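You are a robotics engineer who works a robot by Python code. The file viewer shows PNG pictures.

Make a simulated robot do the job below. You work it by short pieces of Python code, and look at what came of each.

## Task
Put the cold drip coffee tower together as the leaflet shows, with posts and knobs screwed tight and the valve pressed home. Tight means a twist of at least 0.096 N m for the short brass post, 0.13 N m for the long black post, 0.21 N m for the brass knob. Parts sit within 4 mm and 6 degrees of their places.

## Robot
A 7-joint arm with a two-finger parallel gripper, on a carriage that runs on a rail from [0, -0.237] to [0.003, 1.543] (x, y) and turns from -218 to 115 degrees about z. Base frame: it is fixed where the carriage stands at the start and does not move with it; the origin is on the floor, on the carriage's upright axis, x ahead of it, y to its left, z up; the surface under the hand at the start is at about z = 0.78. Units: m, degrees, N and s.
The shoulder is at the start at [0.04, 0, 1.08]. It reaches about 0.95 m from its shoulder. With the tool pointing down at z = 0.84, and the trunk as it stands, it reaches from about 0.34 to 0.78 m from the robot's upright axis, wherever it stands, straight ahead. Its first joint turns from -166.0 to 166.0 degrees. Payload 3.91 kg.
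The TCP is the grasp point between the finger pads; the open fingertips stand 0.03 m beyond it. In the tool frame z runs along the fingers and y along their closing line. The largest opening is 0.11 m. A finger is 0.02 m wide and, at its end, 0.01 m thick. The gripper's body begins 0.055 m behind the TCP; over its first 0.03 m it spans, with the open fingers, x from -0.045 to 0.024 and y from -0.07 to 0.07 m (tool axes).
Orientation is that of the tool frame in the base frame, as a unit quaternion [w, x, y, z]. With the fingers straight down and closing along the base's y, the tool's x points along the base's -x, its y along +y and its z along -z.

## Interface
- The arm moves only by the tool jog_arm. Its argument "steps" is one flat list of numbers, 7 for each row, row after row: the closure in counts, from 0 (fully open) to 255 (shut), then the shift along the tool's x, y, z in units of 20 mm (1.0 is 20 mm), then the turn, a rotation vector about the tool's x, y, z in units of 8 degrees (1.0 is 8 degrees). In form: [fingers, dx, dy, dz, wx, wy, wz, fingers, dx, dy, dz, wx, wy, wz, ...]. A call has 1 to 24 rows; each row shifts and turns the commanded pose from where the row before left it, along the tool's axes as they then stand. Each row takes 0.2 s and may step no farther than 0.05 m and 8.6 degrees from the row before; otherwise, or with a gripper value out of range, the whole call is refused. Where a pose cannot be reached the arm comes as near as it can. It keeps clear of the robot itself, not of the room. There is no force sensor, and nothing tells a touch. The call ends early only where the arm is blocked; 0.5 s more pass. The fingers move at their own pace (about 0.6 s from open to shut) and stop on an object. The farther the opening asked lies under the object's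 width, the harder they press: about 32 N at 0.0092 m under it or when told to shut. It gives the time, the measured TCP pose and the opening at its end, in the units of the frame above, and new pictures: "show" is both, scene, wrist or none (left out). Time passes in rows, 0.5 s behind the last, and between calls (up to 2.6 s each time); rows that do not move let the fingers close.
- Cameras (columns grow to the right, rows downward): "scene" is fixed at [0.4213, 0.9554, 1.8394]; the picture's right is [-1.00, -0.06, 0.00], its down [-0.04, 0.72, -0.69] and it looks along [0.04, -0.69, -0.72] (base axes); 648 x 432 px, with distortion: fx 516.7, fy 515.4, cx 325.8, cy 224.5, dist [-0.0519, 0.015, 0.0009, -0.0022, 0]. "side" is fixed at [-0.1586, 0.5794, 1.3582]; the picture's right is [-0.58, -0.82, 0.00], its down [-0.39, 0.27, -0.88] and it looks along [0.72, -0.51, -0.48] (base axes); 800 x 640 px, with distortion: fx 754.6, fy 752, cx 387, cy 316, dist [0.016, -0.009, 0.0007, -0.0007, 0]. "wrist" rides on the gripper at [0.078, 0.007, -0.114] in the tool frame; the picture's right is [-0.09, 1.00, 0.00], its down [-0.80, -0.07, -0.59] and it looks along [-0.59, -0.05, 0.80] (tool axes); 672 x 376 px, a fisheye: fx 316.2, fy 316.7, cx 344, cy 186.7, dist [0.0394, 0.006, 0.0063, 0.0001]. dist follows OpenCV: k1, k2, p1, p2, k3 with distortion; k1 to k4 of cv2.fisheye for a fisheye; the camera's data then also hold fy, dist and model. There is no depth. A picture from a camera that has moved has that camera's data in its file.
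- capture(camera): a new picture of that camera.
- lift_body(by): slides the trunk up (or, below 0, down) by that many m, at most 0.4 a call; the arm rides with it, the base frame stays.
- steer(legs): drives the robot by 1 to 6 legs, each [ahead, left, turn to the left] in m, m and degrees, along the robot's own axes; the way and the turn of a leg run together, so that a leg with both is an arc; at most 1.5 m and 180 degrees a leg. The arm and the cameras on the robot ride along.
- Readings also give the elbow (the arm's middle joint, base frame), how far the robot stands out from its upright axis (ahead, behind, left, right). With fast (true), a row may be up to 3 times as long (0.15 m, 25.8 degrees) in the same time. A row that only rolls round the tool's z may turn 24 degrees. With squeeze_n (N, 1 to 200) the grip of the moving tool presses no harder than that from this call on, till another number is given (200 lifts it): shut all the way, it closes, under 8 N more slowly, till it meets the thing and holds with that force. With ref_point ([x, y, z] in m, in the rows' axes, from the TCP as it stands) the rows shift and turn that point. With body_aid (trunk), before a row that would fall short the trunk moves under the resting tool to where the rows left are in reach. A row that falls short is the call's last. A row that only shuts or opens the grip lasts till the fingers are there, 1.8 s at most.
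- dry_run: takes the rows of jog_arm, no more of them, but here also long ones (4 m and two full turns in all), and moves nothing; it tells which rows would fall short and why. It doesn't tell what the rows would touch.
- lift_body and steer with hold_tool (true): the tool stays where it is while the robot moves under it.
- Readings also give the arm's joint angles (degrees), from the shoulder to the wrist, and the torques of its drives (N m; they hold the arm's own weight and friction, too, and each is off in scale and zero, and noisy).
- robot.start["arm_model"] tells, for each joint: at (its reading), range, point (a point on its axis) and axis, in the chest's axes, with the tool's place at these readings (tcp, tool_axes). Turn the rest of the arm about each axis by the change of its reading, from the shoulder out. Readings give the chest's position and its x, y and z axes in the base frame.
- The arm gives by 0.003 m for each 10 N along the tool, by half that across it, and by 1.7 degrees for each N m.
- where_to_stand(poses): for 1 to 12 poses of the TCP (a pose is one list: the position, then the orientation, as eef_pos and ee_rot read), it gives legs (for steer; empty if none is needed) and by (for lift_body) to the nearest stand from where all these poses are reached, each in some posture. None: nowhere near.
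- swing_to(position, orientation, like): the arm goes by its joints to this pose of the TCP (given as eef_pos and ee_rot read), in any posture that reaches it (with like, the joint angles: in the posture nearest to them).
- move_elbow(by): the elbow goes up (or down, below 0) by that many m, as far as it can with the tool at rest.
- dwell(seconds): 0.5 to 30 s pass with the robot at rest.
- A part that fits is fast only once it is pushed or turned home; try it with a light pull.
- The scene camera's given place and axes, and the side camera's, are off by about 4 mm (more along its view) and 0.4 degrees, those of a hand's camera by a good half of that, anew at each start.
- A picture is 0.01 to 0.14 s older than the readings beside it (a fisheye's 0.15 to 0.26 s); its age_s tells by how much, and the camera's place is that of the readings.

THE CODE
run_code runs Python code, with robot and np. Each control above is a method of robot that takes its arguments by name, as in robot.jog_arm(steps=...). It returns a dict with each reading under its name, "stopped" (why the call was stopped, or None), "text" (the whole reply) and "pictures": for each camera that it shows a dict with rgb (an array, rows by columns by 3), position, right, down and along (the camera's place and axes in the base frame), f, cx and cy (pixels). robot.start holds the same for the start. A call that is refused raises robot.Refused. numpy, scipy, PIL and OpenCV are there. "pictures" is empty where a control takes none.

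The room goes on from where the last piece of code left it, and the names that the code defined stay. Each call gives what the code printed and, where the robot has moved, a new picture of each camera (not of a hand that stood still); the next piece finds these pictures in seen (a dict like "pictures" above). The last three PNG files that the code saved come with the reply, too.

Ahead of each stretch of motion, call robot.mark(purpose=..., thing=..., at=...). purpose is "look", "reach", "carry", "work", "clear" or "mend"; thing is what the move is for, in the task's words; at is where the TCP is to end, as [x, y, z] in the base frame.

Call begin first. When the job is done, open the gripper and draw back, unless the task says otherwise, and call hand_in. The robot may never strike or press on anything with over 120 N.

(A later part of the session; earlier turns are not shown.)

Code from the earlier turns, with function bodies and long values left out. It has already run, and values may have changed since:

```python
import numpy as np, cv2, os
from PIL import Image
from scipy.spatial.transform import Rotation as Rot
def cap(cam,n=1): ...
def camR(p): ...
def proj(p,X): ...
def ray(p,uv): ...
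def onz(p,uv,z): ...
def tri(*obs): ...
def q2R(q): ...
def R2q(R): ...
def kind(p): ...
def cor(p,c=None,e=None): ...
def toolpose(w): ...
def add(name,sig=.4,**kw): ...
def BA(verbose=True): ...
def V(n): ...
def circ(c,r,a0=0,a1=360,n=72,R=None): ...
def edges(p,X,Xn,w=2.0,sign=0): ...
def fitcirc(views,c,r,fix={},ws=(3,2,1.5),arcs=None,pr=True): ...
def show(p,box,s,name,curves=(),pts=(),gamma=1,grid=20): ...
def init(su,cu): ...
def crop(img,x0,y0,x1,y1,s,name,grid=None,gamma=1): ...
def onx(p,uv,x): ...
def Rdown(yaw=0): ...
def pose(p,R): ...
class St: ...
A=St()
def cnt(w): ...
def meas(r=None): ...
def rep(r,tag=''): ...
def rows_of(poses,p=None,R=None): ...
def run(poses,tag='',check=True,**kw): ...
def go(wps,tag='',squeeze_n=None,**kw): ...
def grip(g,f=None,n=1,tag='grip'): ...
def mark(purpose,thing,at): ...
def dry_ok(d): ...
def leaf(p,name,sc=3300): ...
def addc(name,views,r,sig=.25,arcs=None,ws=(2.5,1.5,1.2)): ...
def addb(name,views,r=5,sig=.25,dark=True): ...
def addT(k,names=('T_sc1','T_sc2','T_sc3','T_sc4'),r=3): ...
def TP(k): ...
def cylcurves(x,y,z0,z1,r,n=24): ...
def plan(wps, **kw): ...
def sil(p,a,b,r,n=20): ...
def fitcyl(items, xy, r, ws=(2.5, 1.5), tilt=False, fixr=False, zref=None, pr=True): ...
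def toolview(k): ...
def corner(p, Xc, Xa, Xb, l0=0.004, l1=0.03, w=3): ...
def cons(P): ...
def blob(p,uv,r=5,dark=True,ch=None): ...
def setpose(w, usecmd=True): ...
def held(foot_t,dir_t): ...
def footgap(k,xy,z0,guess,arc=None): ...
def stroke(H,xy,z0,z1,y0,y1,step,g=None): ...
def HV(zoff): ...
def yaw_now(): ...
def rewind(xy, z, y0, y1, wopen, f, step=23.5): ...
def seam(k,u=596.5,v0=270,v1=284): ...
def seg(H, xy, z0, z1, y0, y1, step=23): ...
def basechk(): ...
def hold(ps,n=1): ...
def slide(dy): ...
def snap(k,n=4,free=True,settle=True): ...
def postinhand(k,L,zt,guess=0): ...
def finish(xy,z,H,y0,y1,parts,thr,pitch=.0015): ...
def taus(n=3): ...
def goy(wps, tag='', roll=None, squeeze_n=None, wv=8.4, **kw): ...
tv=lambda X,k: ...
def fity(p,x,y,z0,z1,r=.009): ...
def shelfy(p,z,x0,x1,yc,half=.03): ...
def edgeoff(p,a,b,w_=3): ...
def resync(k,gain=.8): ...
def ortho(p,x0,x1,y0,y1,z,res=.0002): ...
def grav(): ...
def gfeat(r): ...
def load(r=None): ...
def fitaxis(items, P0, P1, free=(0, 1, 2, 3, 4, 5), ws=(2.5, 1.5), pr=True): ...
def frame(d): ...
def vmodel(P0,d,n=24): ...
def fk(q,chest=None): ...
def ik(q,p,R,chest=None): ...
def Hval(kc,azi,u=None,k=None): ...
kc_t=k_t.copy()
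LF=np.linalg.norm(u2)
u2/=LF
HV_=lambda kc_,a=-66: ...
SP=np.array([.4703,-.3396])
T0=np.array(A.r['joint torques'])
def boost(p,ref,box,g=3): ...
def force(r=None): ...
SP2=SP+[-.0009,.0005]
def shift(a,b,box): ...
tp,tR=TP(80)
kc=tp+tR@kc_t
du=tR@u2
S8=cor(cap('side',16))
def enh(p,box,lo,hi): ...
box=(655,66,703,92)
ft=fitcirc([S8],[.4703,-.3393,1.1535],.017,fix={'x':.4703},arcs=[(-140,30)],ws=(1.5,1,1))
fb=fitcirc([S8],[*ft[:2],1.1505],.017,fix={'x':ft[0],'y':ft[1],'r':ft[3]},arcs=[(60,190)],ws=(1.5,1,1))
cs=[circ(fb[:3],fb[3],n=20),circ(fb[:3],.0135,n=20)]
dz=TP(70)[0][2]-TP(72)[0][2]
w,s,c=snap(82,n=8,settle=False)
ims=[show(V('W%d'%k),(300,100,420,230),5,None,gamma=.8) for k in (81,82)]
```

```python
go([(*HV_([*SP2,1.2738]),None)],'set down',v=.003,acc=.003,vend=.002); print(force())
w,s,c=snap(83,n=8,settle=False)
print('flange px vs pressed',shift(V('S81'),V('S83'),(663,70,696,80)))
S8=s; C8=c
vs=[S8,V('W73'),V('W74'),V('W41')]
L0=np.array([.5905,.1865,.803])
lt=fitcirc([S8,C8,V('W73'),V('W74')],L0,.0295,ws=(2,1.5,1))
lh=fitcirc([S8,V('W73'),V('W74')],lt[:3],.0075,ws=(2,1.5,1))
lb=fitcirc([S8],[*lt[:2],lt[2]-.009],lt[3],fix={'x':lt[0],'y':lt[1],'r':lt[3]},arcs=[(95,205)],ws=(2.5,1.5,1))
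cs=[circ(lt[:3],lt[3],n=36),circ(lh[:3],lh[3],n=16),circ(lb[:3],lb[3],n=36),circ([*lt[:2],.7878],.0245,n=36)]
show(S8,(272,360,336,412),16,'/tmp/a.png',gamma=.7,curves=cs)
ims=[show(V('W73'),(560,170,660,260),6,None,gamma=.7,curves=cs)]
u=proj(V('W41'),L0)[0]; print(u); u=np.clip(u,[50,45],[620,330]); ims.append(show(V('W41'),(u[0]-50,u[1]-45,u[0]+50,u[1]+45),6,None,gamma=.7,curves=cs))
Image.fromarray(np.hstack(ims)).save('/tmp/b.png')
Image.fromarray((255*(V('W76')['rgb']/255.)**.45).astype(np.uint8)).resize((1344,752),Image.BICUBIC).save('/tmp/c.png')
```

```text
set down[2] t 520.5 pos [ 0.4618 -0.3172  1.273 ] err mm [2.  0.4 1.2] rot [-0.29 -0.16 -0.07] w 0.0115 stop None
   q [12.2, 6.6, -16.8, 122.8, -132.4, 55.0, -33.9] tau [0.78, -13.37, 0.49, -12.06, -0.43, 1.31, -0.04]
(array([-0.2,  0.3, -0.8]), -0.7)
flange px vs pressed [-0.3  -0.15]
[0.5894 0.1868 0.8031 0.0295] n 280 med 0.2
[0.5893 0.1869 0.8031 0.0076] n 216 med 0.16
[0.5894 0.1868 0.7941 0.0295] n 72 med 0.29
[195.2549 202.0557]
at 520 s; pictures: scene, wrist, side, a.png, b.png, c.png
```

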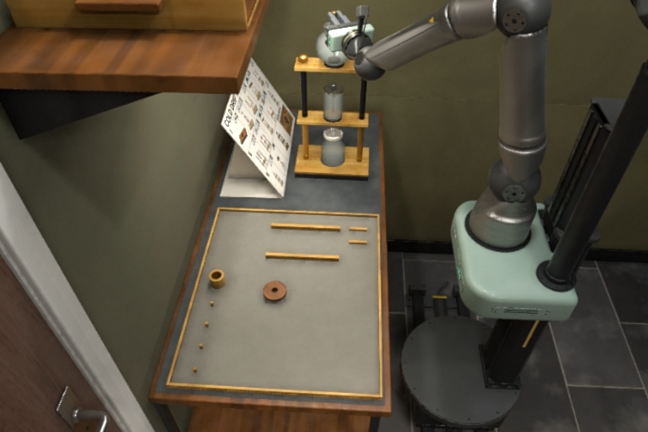

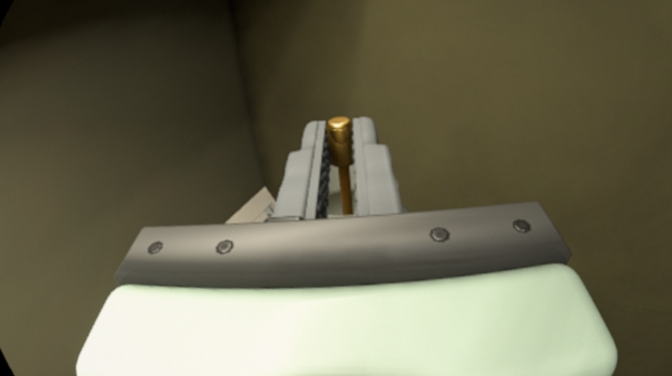

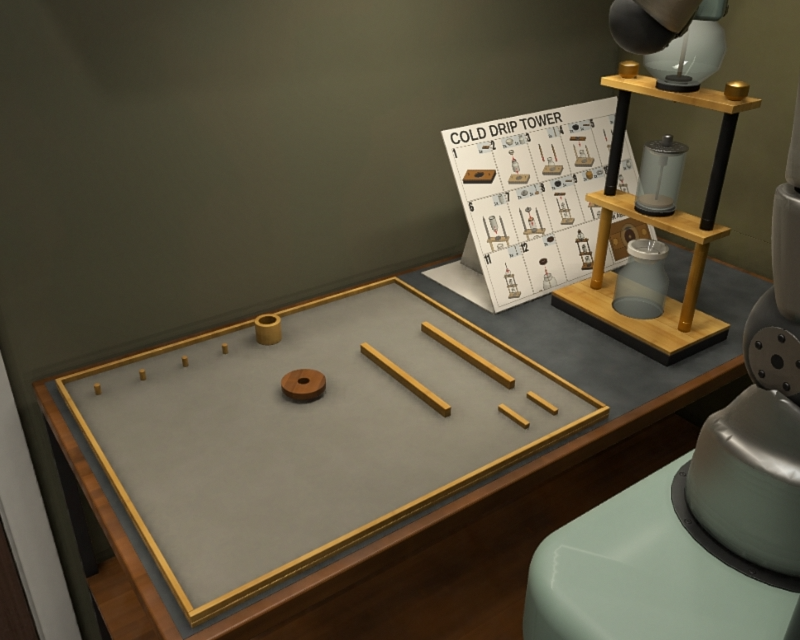

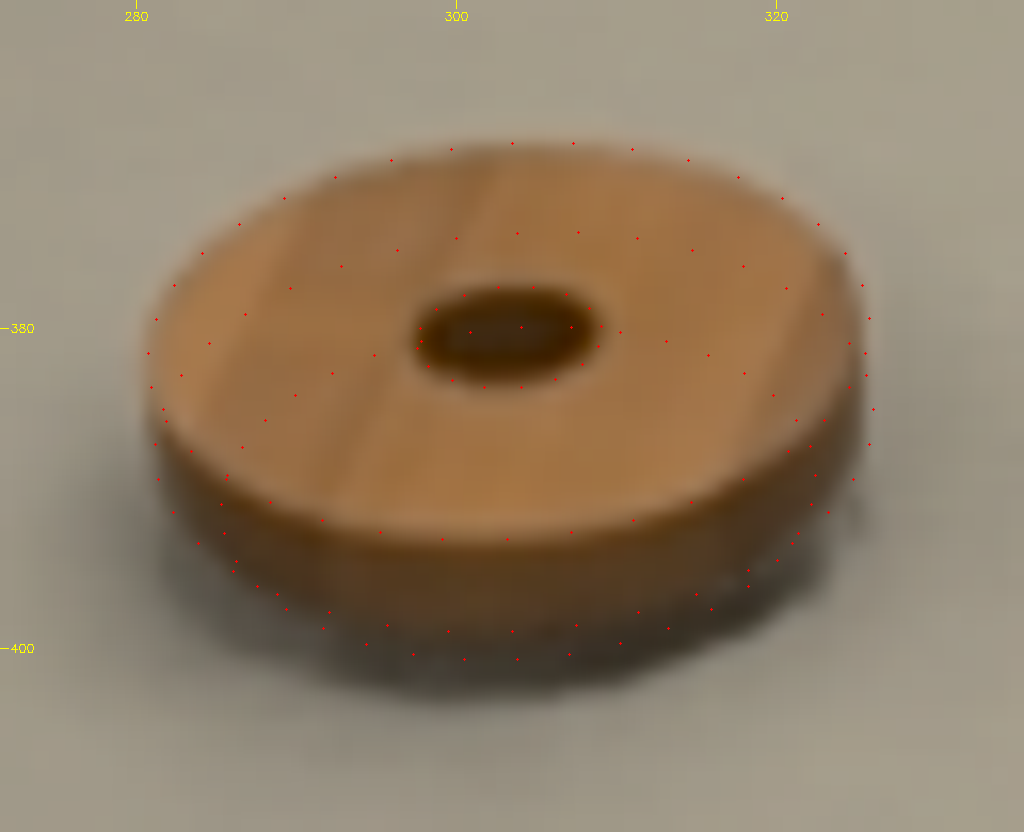

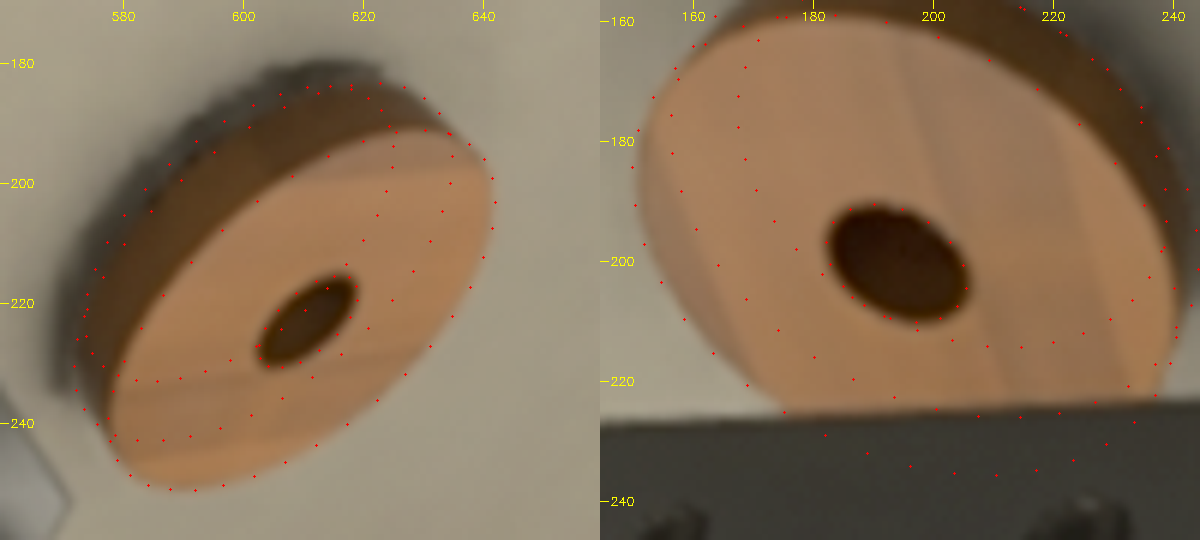

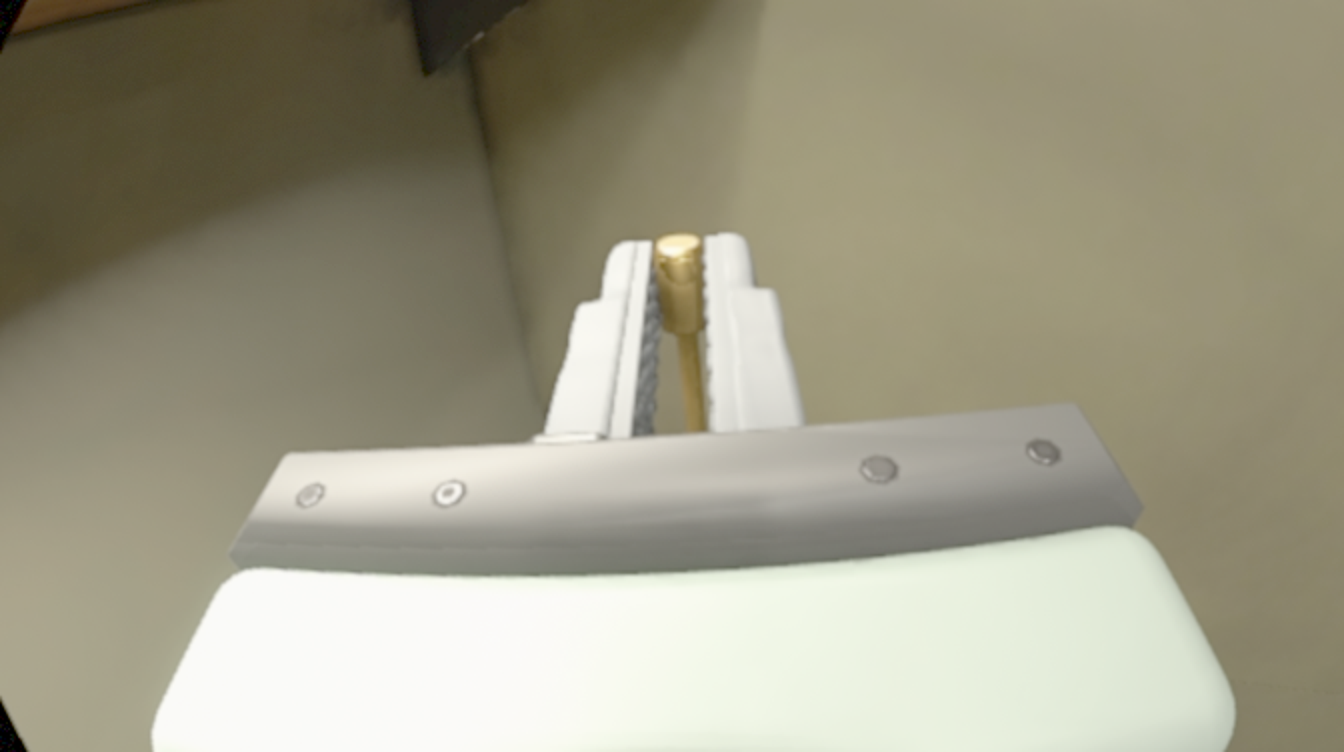

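```python
w=V('W76'); print('wall shelf underside at wall',onx(w,[(5,16),(60,8),(110,1)],.85),'bracket',onx(w,(213,37),.85))
def Rtilt(yaw,t=10): return Rdown(yaw)@Rot.from_euler('y',-t,degrees=True).as_matrix()
print(Rtilt(0)[:,2])
LID=lt[:3].copy(); lid_t=np.array([0,0,.0225])   # lid's top centre in the tool frame
def Hlid(top,yaw,l=None):
    R=Rtilt(yaw); return np.array(top,float)-R@(lid_t if l is None else l),R
zt_=A.R[:,2].copy(); zt_[2]=0; zt_/=np.linalg.norm(zt_); pb=A.p-.06*zt_+[0,0,.004]
mark('clear','valve',pb)
grip(cnt(.04),200)
go([(pb,A.R,None)],'leave valve',v=.03,acc=.012,vend=.02)
w,s,c=snap(84,settle=False,free=False)
show(w,(230,40,450,230),5,'/tmp/a.png',gamma=.8,curves=[circ([*SP,1.248],.0282,n=36),circ([*SP,1.2845],.006,n=12)])
show(c,(310,0,360,50),18,'/tmp/b.png',gamma=.8,curves=[circ([*SP,1.248],.0282,n=36),circ([*SP,1.2845],.006,n=12)])
wps=[(Hlid(LID+[-.01,-.02,.1],18)[0],Rtilt(18),cnt(.082)),(*Hlid(LID+[0,0,.05],15),None),(*Hlid(LID+[0,0,.001],15),None)]
ps=plan(wps,blend=.03,acc=.025,vend=.008); print(len(ps),robot.dry_run(steps=rows_of(ps[:24]))['text'])
q=np.array(A.r['joint angles'])
for p_,R_,g in ps:
    q,e=ik(q,p_,R_); pts=fk(q)[2]; print(np.round(p_,3),np.round(q),'cam',np.round(p_+R_@[.1,0,-.114],2),'wrist',np.round(pts[5],2))
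```

```text
wall shelf underside at wall [[ 0.85   -0.3079  1.5374]
 [ 0.85   -0.3755  1.5306]
 [ 0.85   -0.4469  1.5261]] bracket [ 0.85   -0.6267  1.4369]
[ 0.1736  0.     -0.9848]
grip[1] t 521.0 pos [ 0.4617 -0.3172  1.2732] err mm [1.9 0.4 1.4] rot [-0.28 -0.17 -0.21] w 0.0398 stop None
   q [12.2, 6.6, -16.8, 122.7, -132.4, 55.0, -33.9] tau [0.45, -12.56, 0.48, -11.37, -0.27, 1.06, -0.04]
leave valve[4] t 522.2 pos [ 0.4377 -0.2618  1.2765] err mm [2.3 1.  0.7] rot [-0.24 -0.09 -0.03] w 0.0398 stop None
   q [8.1, -0.1, -13.5, 129.9, -126.7, 60.6, -38.7] tau [0.54, -9.63, 0.94, -11.42, -0.34, 1.05, -0.04]
23 every row is in reach
[ 0.439 -0.253  1.268] [   7.    0.  -12.  130. -122.   61.  -39.] cam [ 0.39 -0.14  1.36] wrist [ 0.36 -0.06  1.26]
[ 0.446 -0.23   1.249] [   4.    2.  -10.  128. -111.   64.  -39.] cam [ 0.4  -0.13  1.35] wrist [ 0.38 -0.04  1.25]
[ 0.454 -0.205  1.228] [   2.    4.   -7.  126. -101.   67.  -39.] cam [ 0.41 -0.11  1.34] wrist [ 0.4  -0.01  1.25]
[ 0.463 -0.18   1.208] [ -0.   7.  -5. 123. -91.  69. -37.] cam [ 0.42 -0.1   1.33] wrist [0.42 0.02 1.25]
[ 0.471 -0.155  1.187] [ -2.   9.  -3. 120. -83.  70. -35.] cam [ 0.43 -0.08  1.31] wrist [0.44 0.04 1.25]
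[ 0.479 -0.13   1.167] [ -3.  12.  -2. 117. -75.  71. -33.] cam [ 0.43 -0.07  1.3 ] wrist [0.46 0.06 1.25]
[ 0.487 -0.105  1.147] [ -4.  14.  -0. 114. -67.  72. -30.] cam [ 0.44 -0.05  1.28] wrist [0.47 0.07 1.24]
[ 0.495 -0.08   1.126] [ -4.  16.   1. 112. -60.  72. -27.] cam [ 0.44 -0.04  1.26] wrist [0.49 0.09 1.24]
[ 0.503 -0.055  1.106] [ -4.  18.   2. 109. -54.  71. -24.] cam [ 0.45 -0.02  1.24] wrist [0.5  0.1  1.24]
[ 0.512 -0.03   1.085] [ -5.  20.   3. 107. -48.  69. -20.] cam [ 0.45 -0.01  1.22] wrist [0.51 0.11 1.23]
[ 0.52  -0.005  1.065] [ -4.  22.   5. 105. -42.  67. -17.] cam [0.45 0.   1.2 ] wrist [0.52 0.12 1.23]
[0.528 0.02  1.045] [ -4.  24.   6. 104. -37.  64. -14.] cam [0.46 0.02 1.18] wrist [0.53 0.13 1.22]
[0.536 0.045 1.024] [ -4.  26.   7. 103. -32.  60. -10.] cam [0.46 0.04 1.15] wrist [0.54 0.13 1.21]
[0.544 0.069 1.004] [ -3.  27.   8. 103. -28.  56.  -7.] cam [0.46 0.05 1.13] wrist [0.54 0.14 1.2 ]
[0.552 0.094 0.984] [ -3.  29.  10. 103. -24.  51.  -4.] cam [0.46 0.07 1.1 ] wrist [0.54 0.14 1.18]
[0.561 0.119 0.963] [ -2.  31.  11. 103. -20.  45.  -1.] cam [0.46 0.09 1.07] wrist [0.54 0.15 1.17]
[0.569 0.144 0.943] [ -2.  33.  12. 104. -16.  38.   2.] cam [0.46 0.11 1.05] wrist [0.54 0.15 1.15]
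[0.577 0.167 0.918] [ -2.  36.  13. 104. -13.  32.   5.] cam [0.46 0.13 1.01] wrist [0.54 0.16 1.12]
[0.583 0.18  0.888] [ -5.  40.  11. 102. -14.  29.   9.] cam [0.47 0.15 0.98] wrist [0.55 0.17 1.09]
[0.585 0.185 0.862] [ -6.  43.  10. 102. -14.  27.  11.] cam [0.47 0.15 0.96] wrist [0.55 0.18 1.06]
[0.586 0.186 0.842] [ -7.  45.   9. 101. -15.  25.  11.] cam [0.47 0.16 0.94] wrist [0.55 0.18 1.04]
[0.586 0.186 0.83 ] [ -7.  47.   9. 101. -15.  23.  11.] cam [0.47 0.16 0.93] wrist [0.55 0.18 1.03]
[0.586 0.186 0.826] [ -7.  47.   9. 101. -15.  23.  11.] cam [0.47 0.16 0.92] wrist [0.55 0.18 1.03]
at 522 s; pictures: scene, wrist, side, a.png, b.png
```

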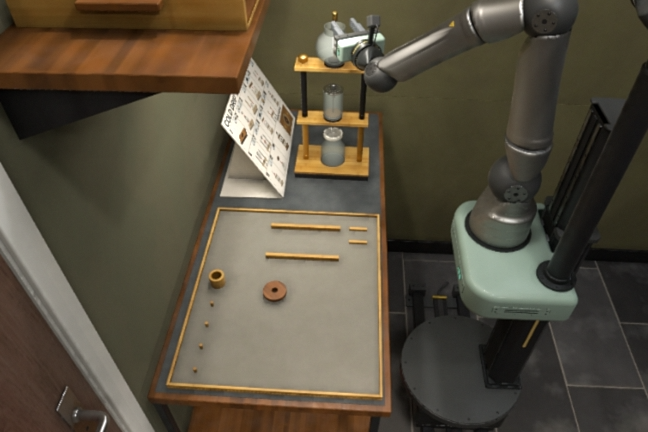

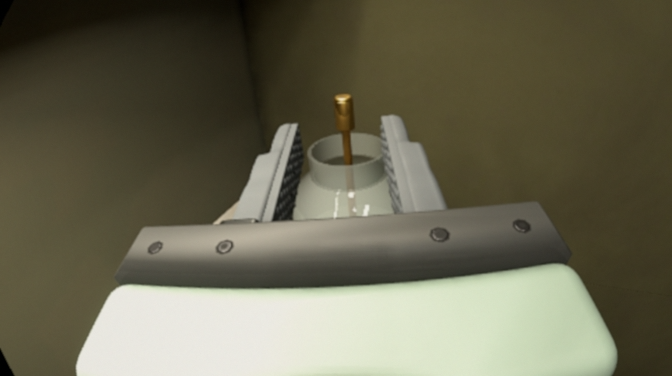

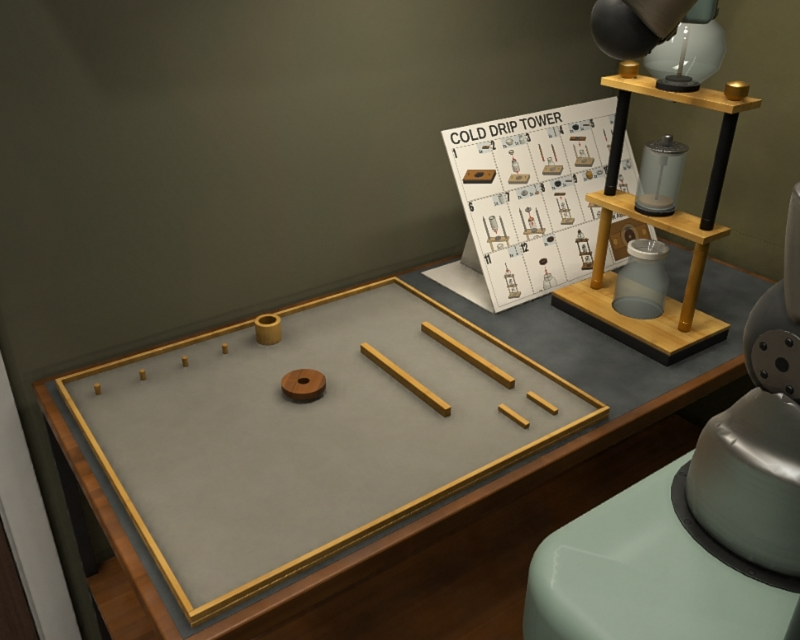

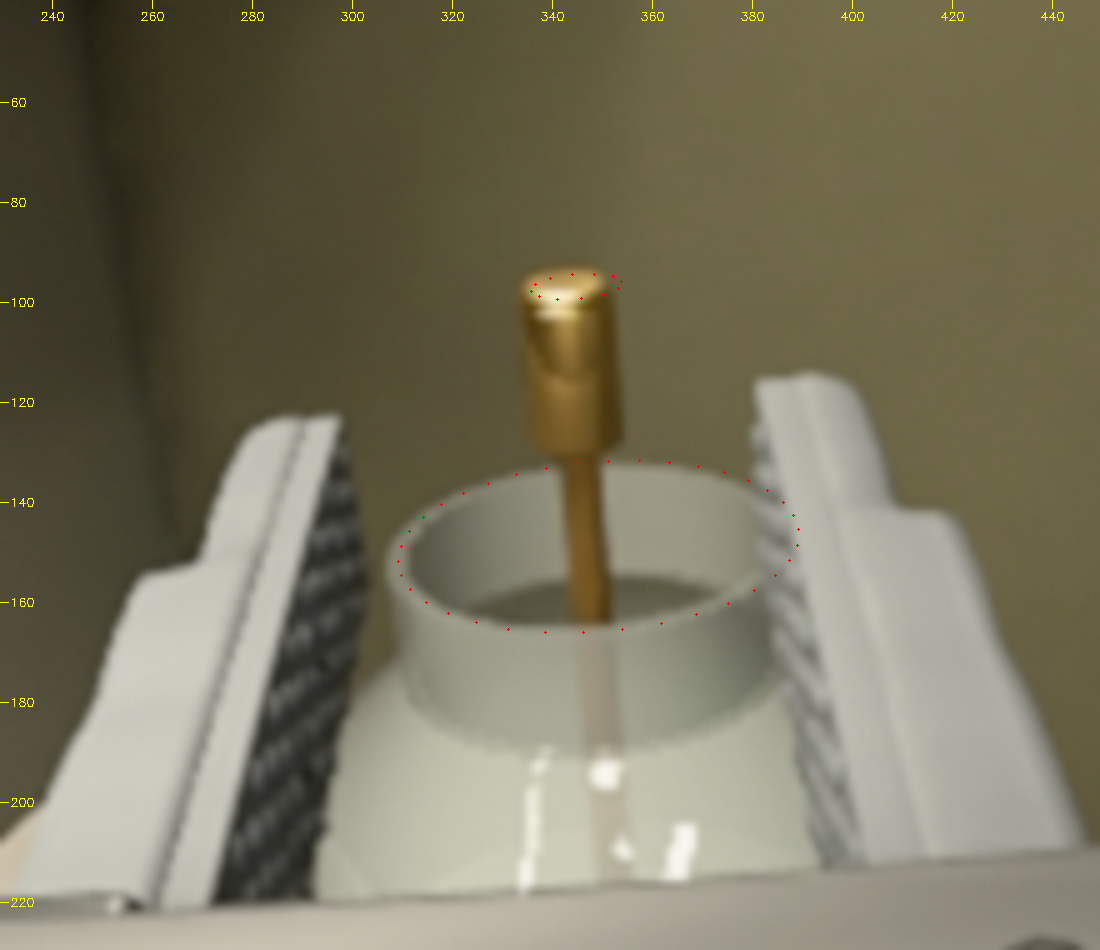

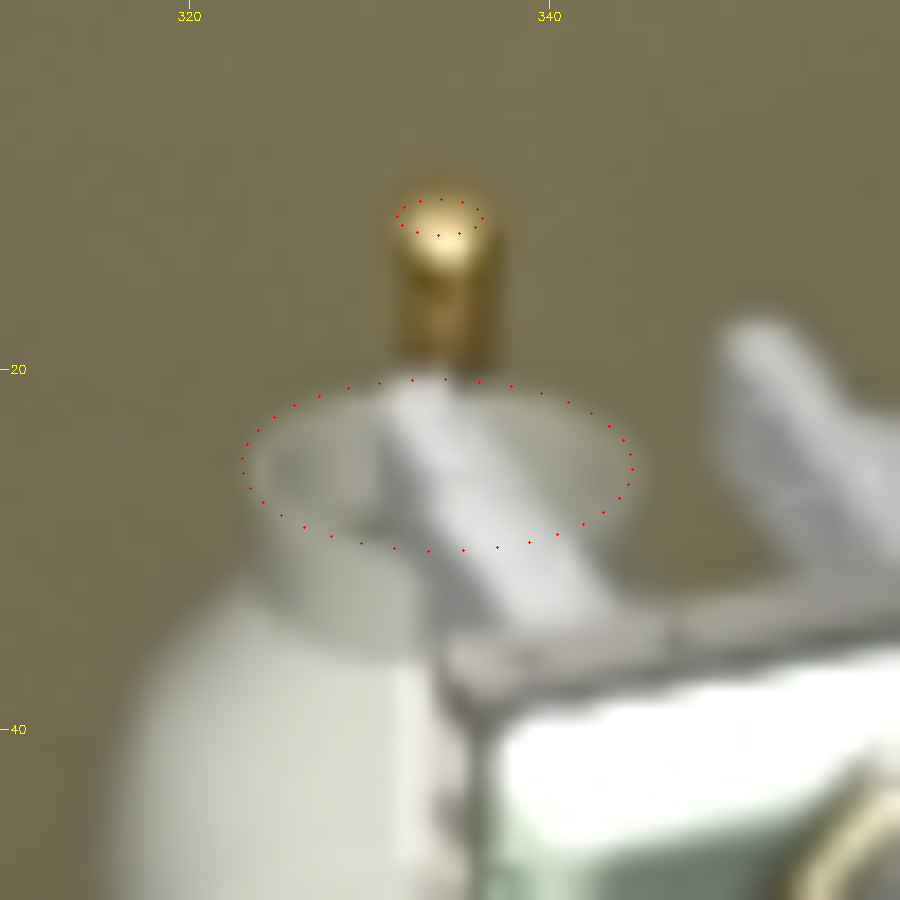

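```python
mark('reach','wooden lid',Hlid(LID,15)[0])
run(ps,'to lid'); A.yaw=15
w,s,c=snap(85); tp,tR=TP(85); print(tp,A.p)
l1=fitcirc([w],LID,.0295,fix={'r':.0295},arcs=[(-65,95)],ws=(4,2,1.5))
l2=fitcirc([w],LID,.0295,fix={'z':LID[2]},ws=(4,2,1.5)); l3=fitcirc([w],l2[:3],.0076,fix={'z':LID[2]},ws=(3,2,1.5))
print(tR.T@(l3[:3]-tp))
show(w,(230,50,450,230),5,'/tmp/a.png',gamma=.8,curves=[circ(l2[:3],l2[3],n=36),circ(l3[:3],l3[3],n=16)])
show(s,(255,335,355,425),10,'/tmp/b.png',gamma=.7)
```

```text
to lid[23] t 527.1 pos [0.5887 0.1853 0.8267] err mm [ 3.1 -0.5  0.4] rot [-0.04  0.05 -0.12] w 0.0819 stop None
   q [-6.8, 47.4, 9.3, 100.3, -16.3, 23.6, 12.1] tau [0.2, -24.88, 1.74, -7.71, 0.16, -0.14, 0.03]
settled [0.5886 0.1853 0.8269] err [ 3.  -0.5  0.6] [-0.04  0.05 -0.12] w 0.0819 tau [0.63, -24.71, 1.99, -7.71, 0.19, -0.05, -0.02]
[0.5877 0.1854 0.8269] [0.5856 0.1858 0.8263]
[0.5901 0.1878 0.8019 0.0295] n 72 med 0.07
[0.589  0.1876 0.8031 0.0293] n 69 med 0.11
[0.5893 0.1876 0.8031 0.0079] n 61 med 0.15
[0.002  0.0016 0.0238]
at 528 s; pictures: scene, wrist, side, a.png, b.png
```

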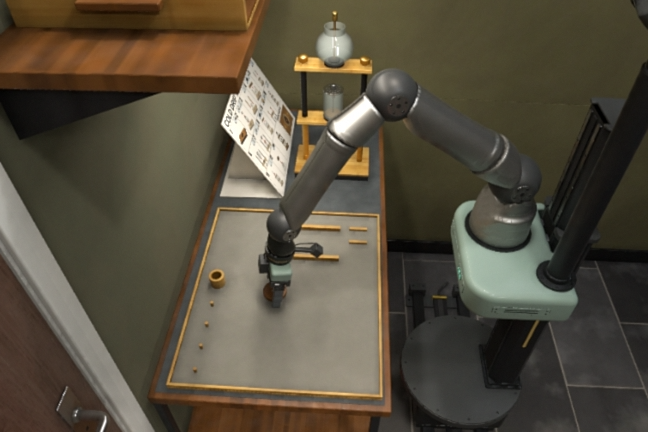

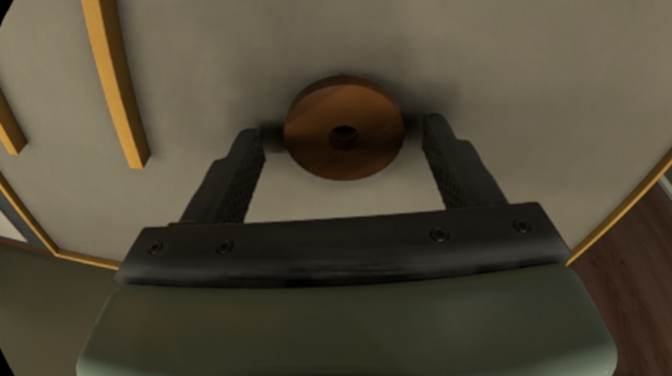

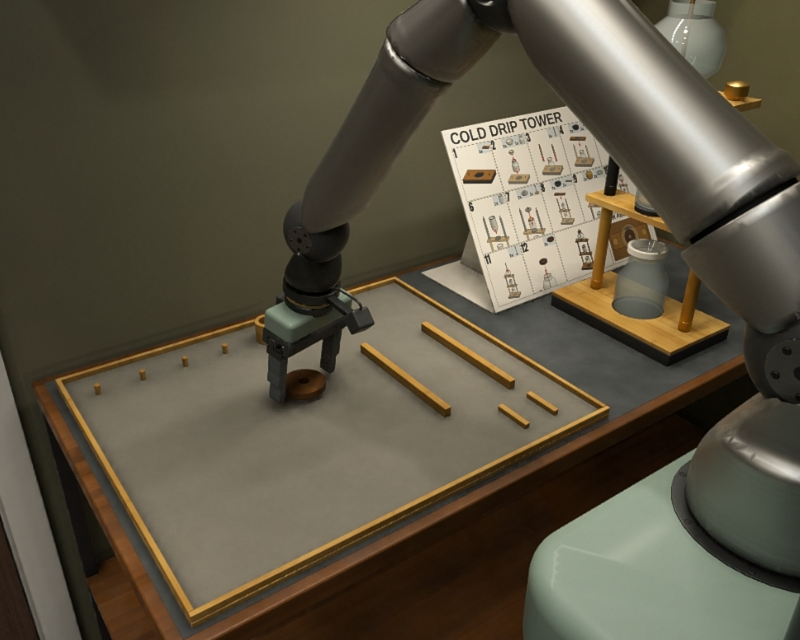

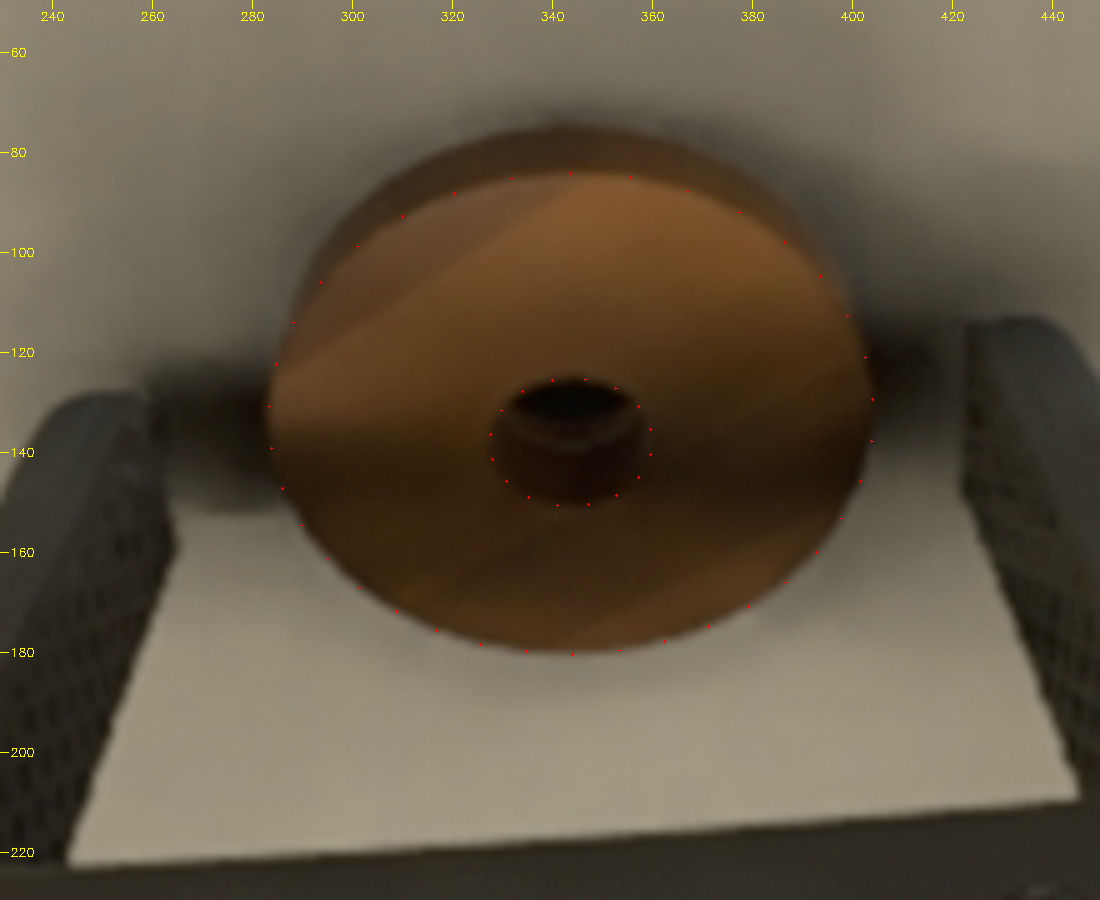

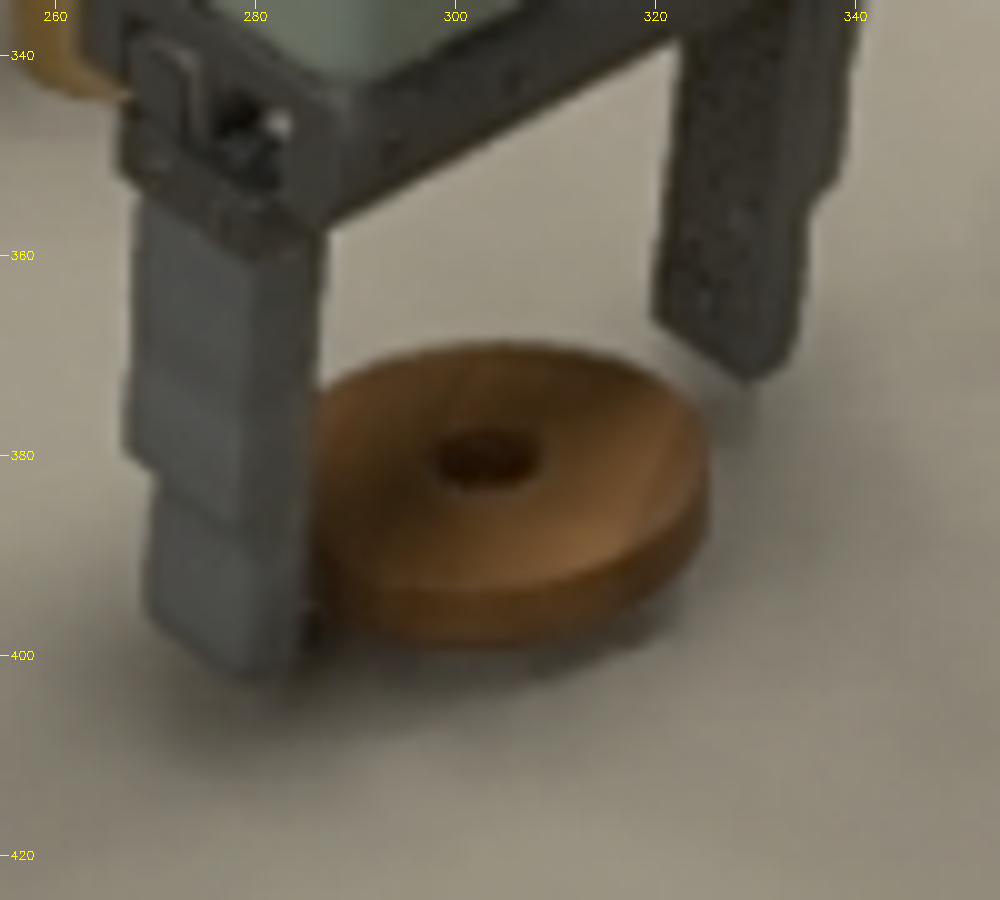

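```python
resync(85)
p=A.p+A.R@np.array([.002,.0016,.0028])
run([(p,A.R,A.g),(p,A.R,255)],'grip lid',squeeze_n=22)
assert .055<A.r['width']<.061
lid_t=np.array([0,0,.021]); KP=np.array([.4703,-.3394])
mark('carry','wooden lid',Hlid([*KP,1.257],-35)[0])
go([(A.p+[0,0,.06],A.R,None),(*Hlid([.50,-.10,1.19],-15),None),(*Hlid([.463,-.245,1.318],-30),None),(*Hlid([*KP,1.32],-35),None),(*Hlid([*KP,1.3055],-35),None)],'carry lid',blend=.03,vend=.007); A.yaw=-35
w,s,c=snap(86,n=8); tp,tR=TP(86); print(tp,A.p)
LT=tp+tR@lid_t
l2=fitcirc([w],LT,.0294,fix={'z':LT[2]},arcs=[(-130,60)],ws=(3,2,1.5)); l3=fitcirc([w],l2[:3],.0078,fix={'z':LT[2]},ws=(3,2,1.5)); l4=fitcirc([w],LT,.0294,fix={'r':.0294},ws=(3,2,1.5))
print(tR.T@(l3[:3]-tp))
cs=[circ(l2[:3],l2[3],n=36),circ(l3[:3],l3[3],n=16),circ([*KP,1.248],.0282,n=36),circ([*KP,1.2845],.006,n=12)]
show(w,(240,10,440,210),5.5,'/tmp/a.png',gamma=.8,curves=cs)
show(c,(310,0,360,40),20,'/tmp/b.png',gamma=.8,curves=cs)
```

```text
resync pos [ 3.1 -0.5  1.3] [ 3.  -0.5  0.6] rot [-0.    0.33 -0.13] [-0.04  0.05 -0.12]
grip lid[2] t 529.4 pos [0.5867 0.1879 0.8233] err mm [ 0.5  1.4 -0.6] rot [-0.02 -0.1  -0.02] w 0.0579 stop None
   q [-7.2, 47.6, 9.1, 100.6, -16.3, 23.0, 12.4] tau [0.47, -24.51, 1.95, -7.71, 0.18, -0.06, 0.0]
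carry lid[23] t 534.5 pos [ 0.4644 -0.3366  1.3262] err mm [-2.9  0.7  0. ] rot [ 0.07  0.11 -0.05] w 0.0579 stop None
   q [38.6, 25.7, -7.6, 50.7, 5.0, 94.0, -9.3] tau [0.27, -21.37, 0.52, -11.21, 0.21, -0.16, -0.06]
settled [ 0.4644 -0.3366  1.3262] err [-2.9  0.7  0. ] [ 0.07  0.11 -0.05] w 0.0579 tau [0.5, -20.8, 0.49, -11.51, 0.22, -0.06, -0.01]
[ 0.4659 -0.3368  1.3261] [ 0.4673 -0.3373  1.3262]
[ 0.4698 -0.3393  1.3054  0.029 ] n 70 med 0.16
[ 0.4692 -0.3392  1.3054  0.0081] n 71 med 0.16
[ 0.4698 -0.3393  1.3049  0.0294] n 70 med 0.18
[-0.0004 -0.0001  0.0211]
at 535 s; pictures: scene, wrist, side, a.png, b.png
```

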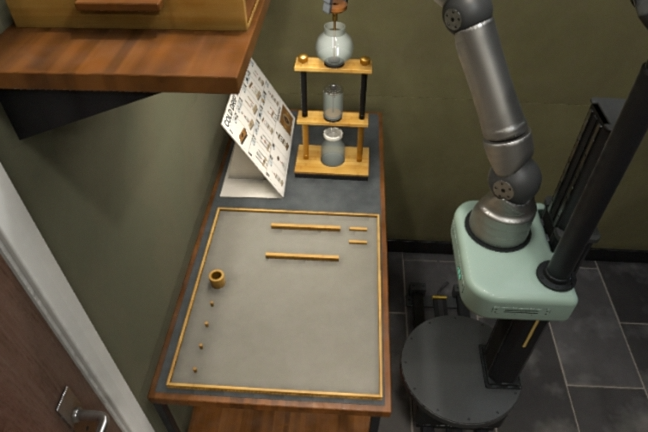

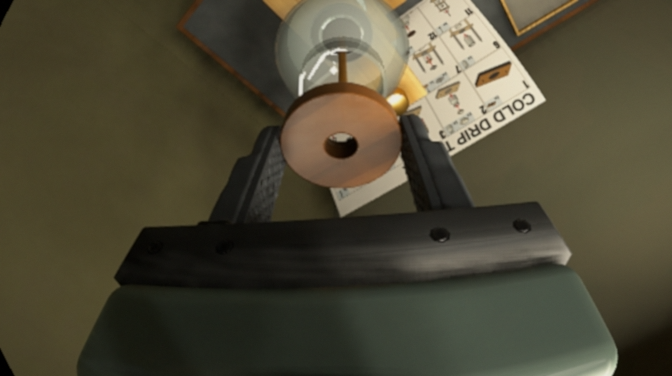

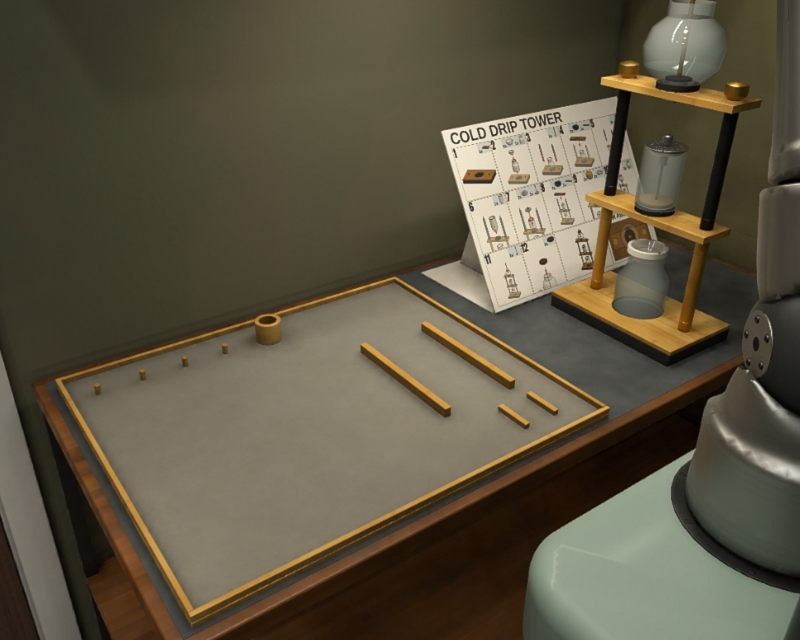

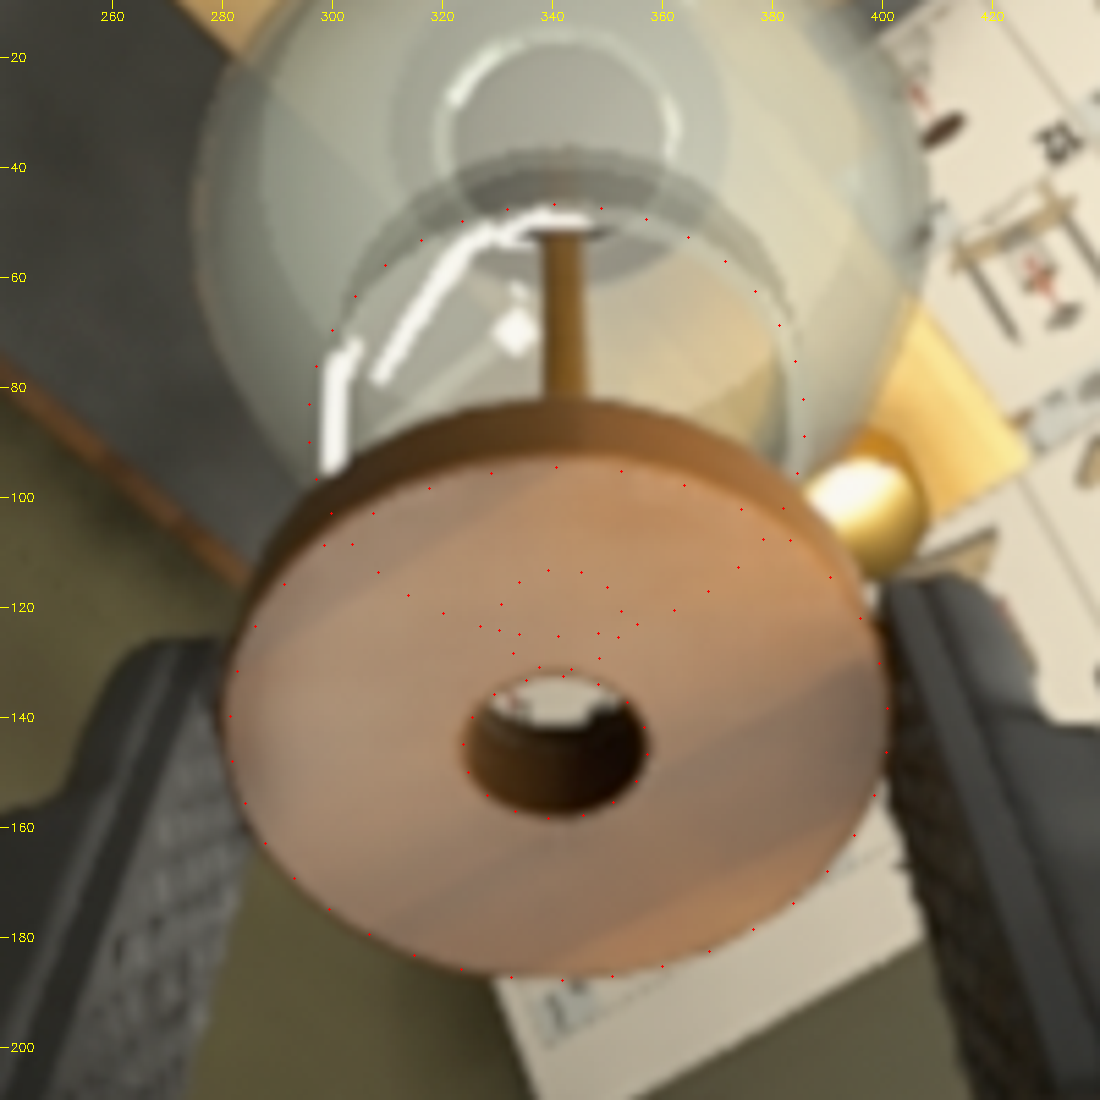

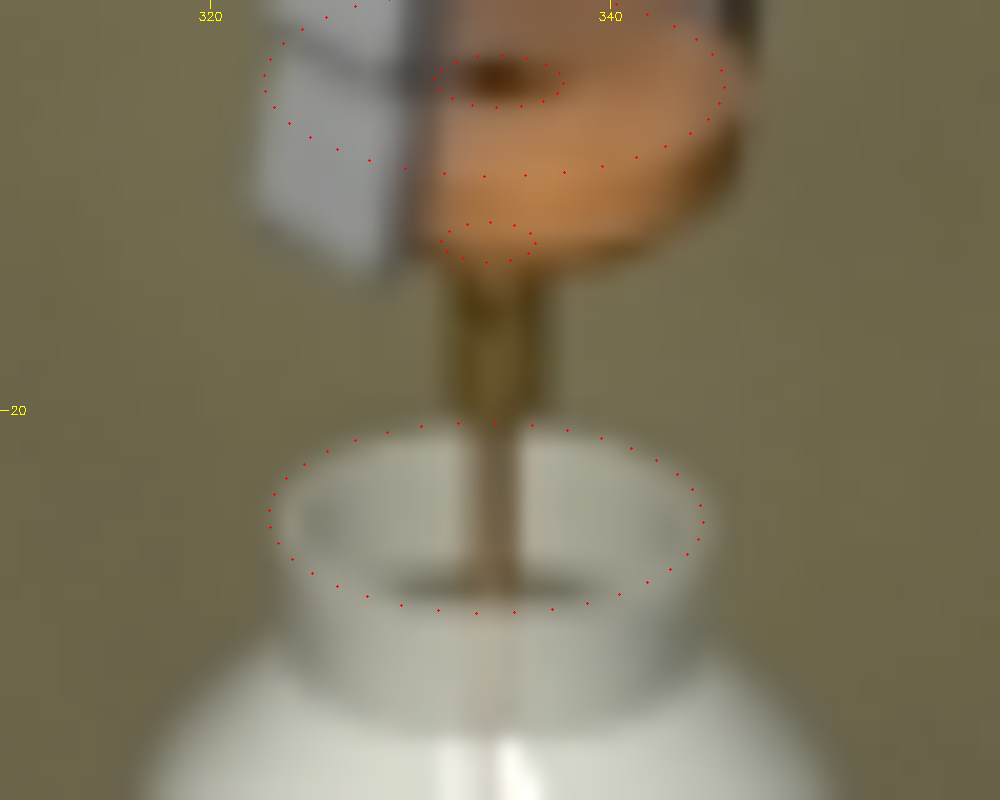

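```python
w=V('W86'); c=V('C86'); s=V('S86')
print('stem',fity(w,*KP,1.20,1.238,.0025))
nr=fitcirc([w],[*(KP+[.0006,.0008]),1.248],.0282,fix={'z':1.248},arcs=[(50,240)],ws=(2,1.5,1))
nr2=fitcirc([w],[*(KP+[.0006,.0008]),1.248],.0282,fix={'z':1.248,'r':.0278},arcs=[(50,240)],ws=(2,1.5,1))
nb=fitcirc([w],[*(KP+[.0006,.0008]),1.228],.0275,fix={'z':1.228},arcs=[(70,220)],ws=(2.5,1.5,1))
rg=fitcirc([w],[*KP,1.147],.0279,fix={'z':1.147},arcs=[(-150,80)],ws=(2.5,1.5,1))
print('side stem',fity(s,*KP,1.18,1.22,.0025),'scene knob',fity(c,*KP,1.265,1.274,.0063))
show(w,(285,10,400,105),9,'/tmp/a.png',gamma=1.2,curves=[circ(nr[:3],nr[3],n=36),circ(nb[:3],nb[3],n=36),circ(rg[:3],rg[3],n=36)])
print('W84 knob',fity(V('W84'),*KP,1.266,1.281,.0063),'stem',fity(V('W84'),*KP,1.245,1.26,.0025))
```

```text
stem (array([ 1.81, -0.07]), array([1.24, 0.  ]))
[ 0.4707 -0.3383  1.248   0.0279] n 60 med 0.2
[ 0.4706 -0.3382  1.248   0.0278] n 60 med 0.2
[ 0.4717 -0.339   1.228   0.0283] n 71 med 0.13
[ 0.4713 -0.3385  1.147   0.0275] n 67 med 0.11
side stem (array([-0.93, -0.17]), array([-0.2 , -0.04])) scene knob (array([0.24, 0.  ]), array([0.89, 0.01]))
W84 knob (array([ 1.99, -0.19]), array([-2.08,  0.15])) stem (array([-2.3,  0.2]), array([-1.58,  0.12]))
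at 535 s; pictures: a.png
```

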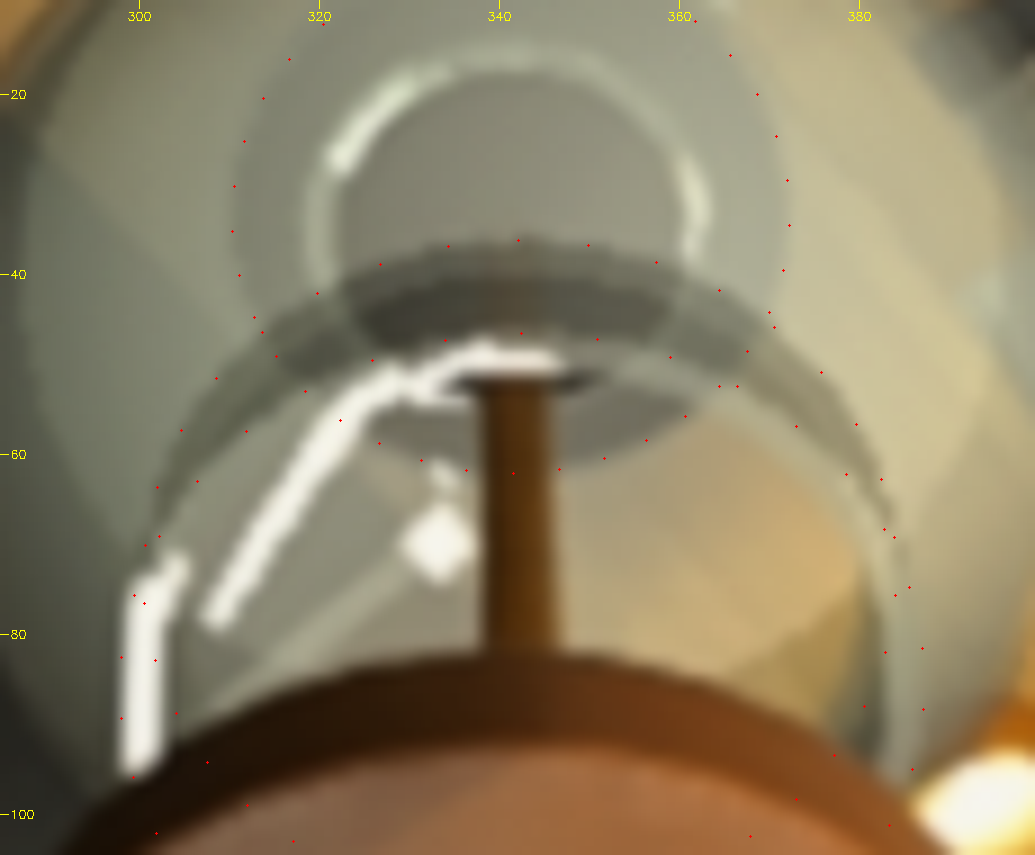

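```python
Tl=np.array(A.r['joint torques']); p0=A.p+[.0009,.0013,0]; R=A.R.copy()
go([(p0+[0,0,-.0025],R,None),(p0+[0,0,-.013],R,None)],'lid over knob',v=.004,acc=.003,vend=.003,blend=.001)
d=np.array(A.r['joint torques'])-Tl; print(np.round(d,2))
c=cor(cap('scene',4)); show(c,(310,0,360,40),16,'/tmp/a.png',gamma=.8)
if d[1]<1.8 and d[3]<1.8:
    go([(p0+[0,0,-.046],R,None)],'lid down',v=.008,acc=.004,vend=.002)
w,s,c=snap(87,n=8); tp,tR=TP(87); print(tp,A.p,np.round(np.array(A.r['joint torques'])-Tl,2))
LT=tp+tR@lid_t; print(LT)
show(w,(240,10,440,210),5.5,'/tmp/b.png',gamma=.8)
im1=show(c,(310,0,360,45),14,None,gamma=.8); im2=show(s,(655,0,725,30),10,None,gamma=.8)
Image.fromarray(np.vstack([im1,im2])).save('/tmp/c.png')
```

```text
lid over knob[5] t 536.2 pos [ 0.467  -0.3358  1.3117] err mm [-1.2  0.2 -1.5] rot [ 0.07  0.11 -0.05] w 0.0579 stop None
   q [38.2, 24.8, -7.6, 54.4, 4.9, 91.2, -9.2] tau [0.62, -20.09, 0.51, -11.89, 0.25, 0.02, -0.04]
[ 0.12  0.71  0.02 -0.38  0.03  0.08 -0.03]
lid down[7] t 537.8 pos [ 0.4664 -0.3354  1.2807] err mm [-1.8  0.6  0.5] rot [ 0.07  0.11 -0.05] w 0.0579 stop None
   q [37.7, 23.3, -7.7, 62.1, 4.6, 85.1, -9.4] tau [0.36, -20.8, 0.52, -11.7, 0.21, -0.15, -0.02]
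settled [ 0.4664 -0.3355  1.2808] err [-1.8  0.5  0.6] [ 0.07  0.11 -0.05] w 0.0579 tau [0.6, -20.25, 0.48, -12.2, 0.21, -0.05, -0.01]
[ 0.4674 -0.3359  1.2804] [ 0.4682 -0.336   1.2802] [ 0.1   0.55 -0.01 -0.69 -0.01  0.01  0.  ]
[ 0.4704 -0.3379  1.2597]
at 538 s; pictures: scene, wrist, side, a.png, b.png, c.png
```

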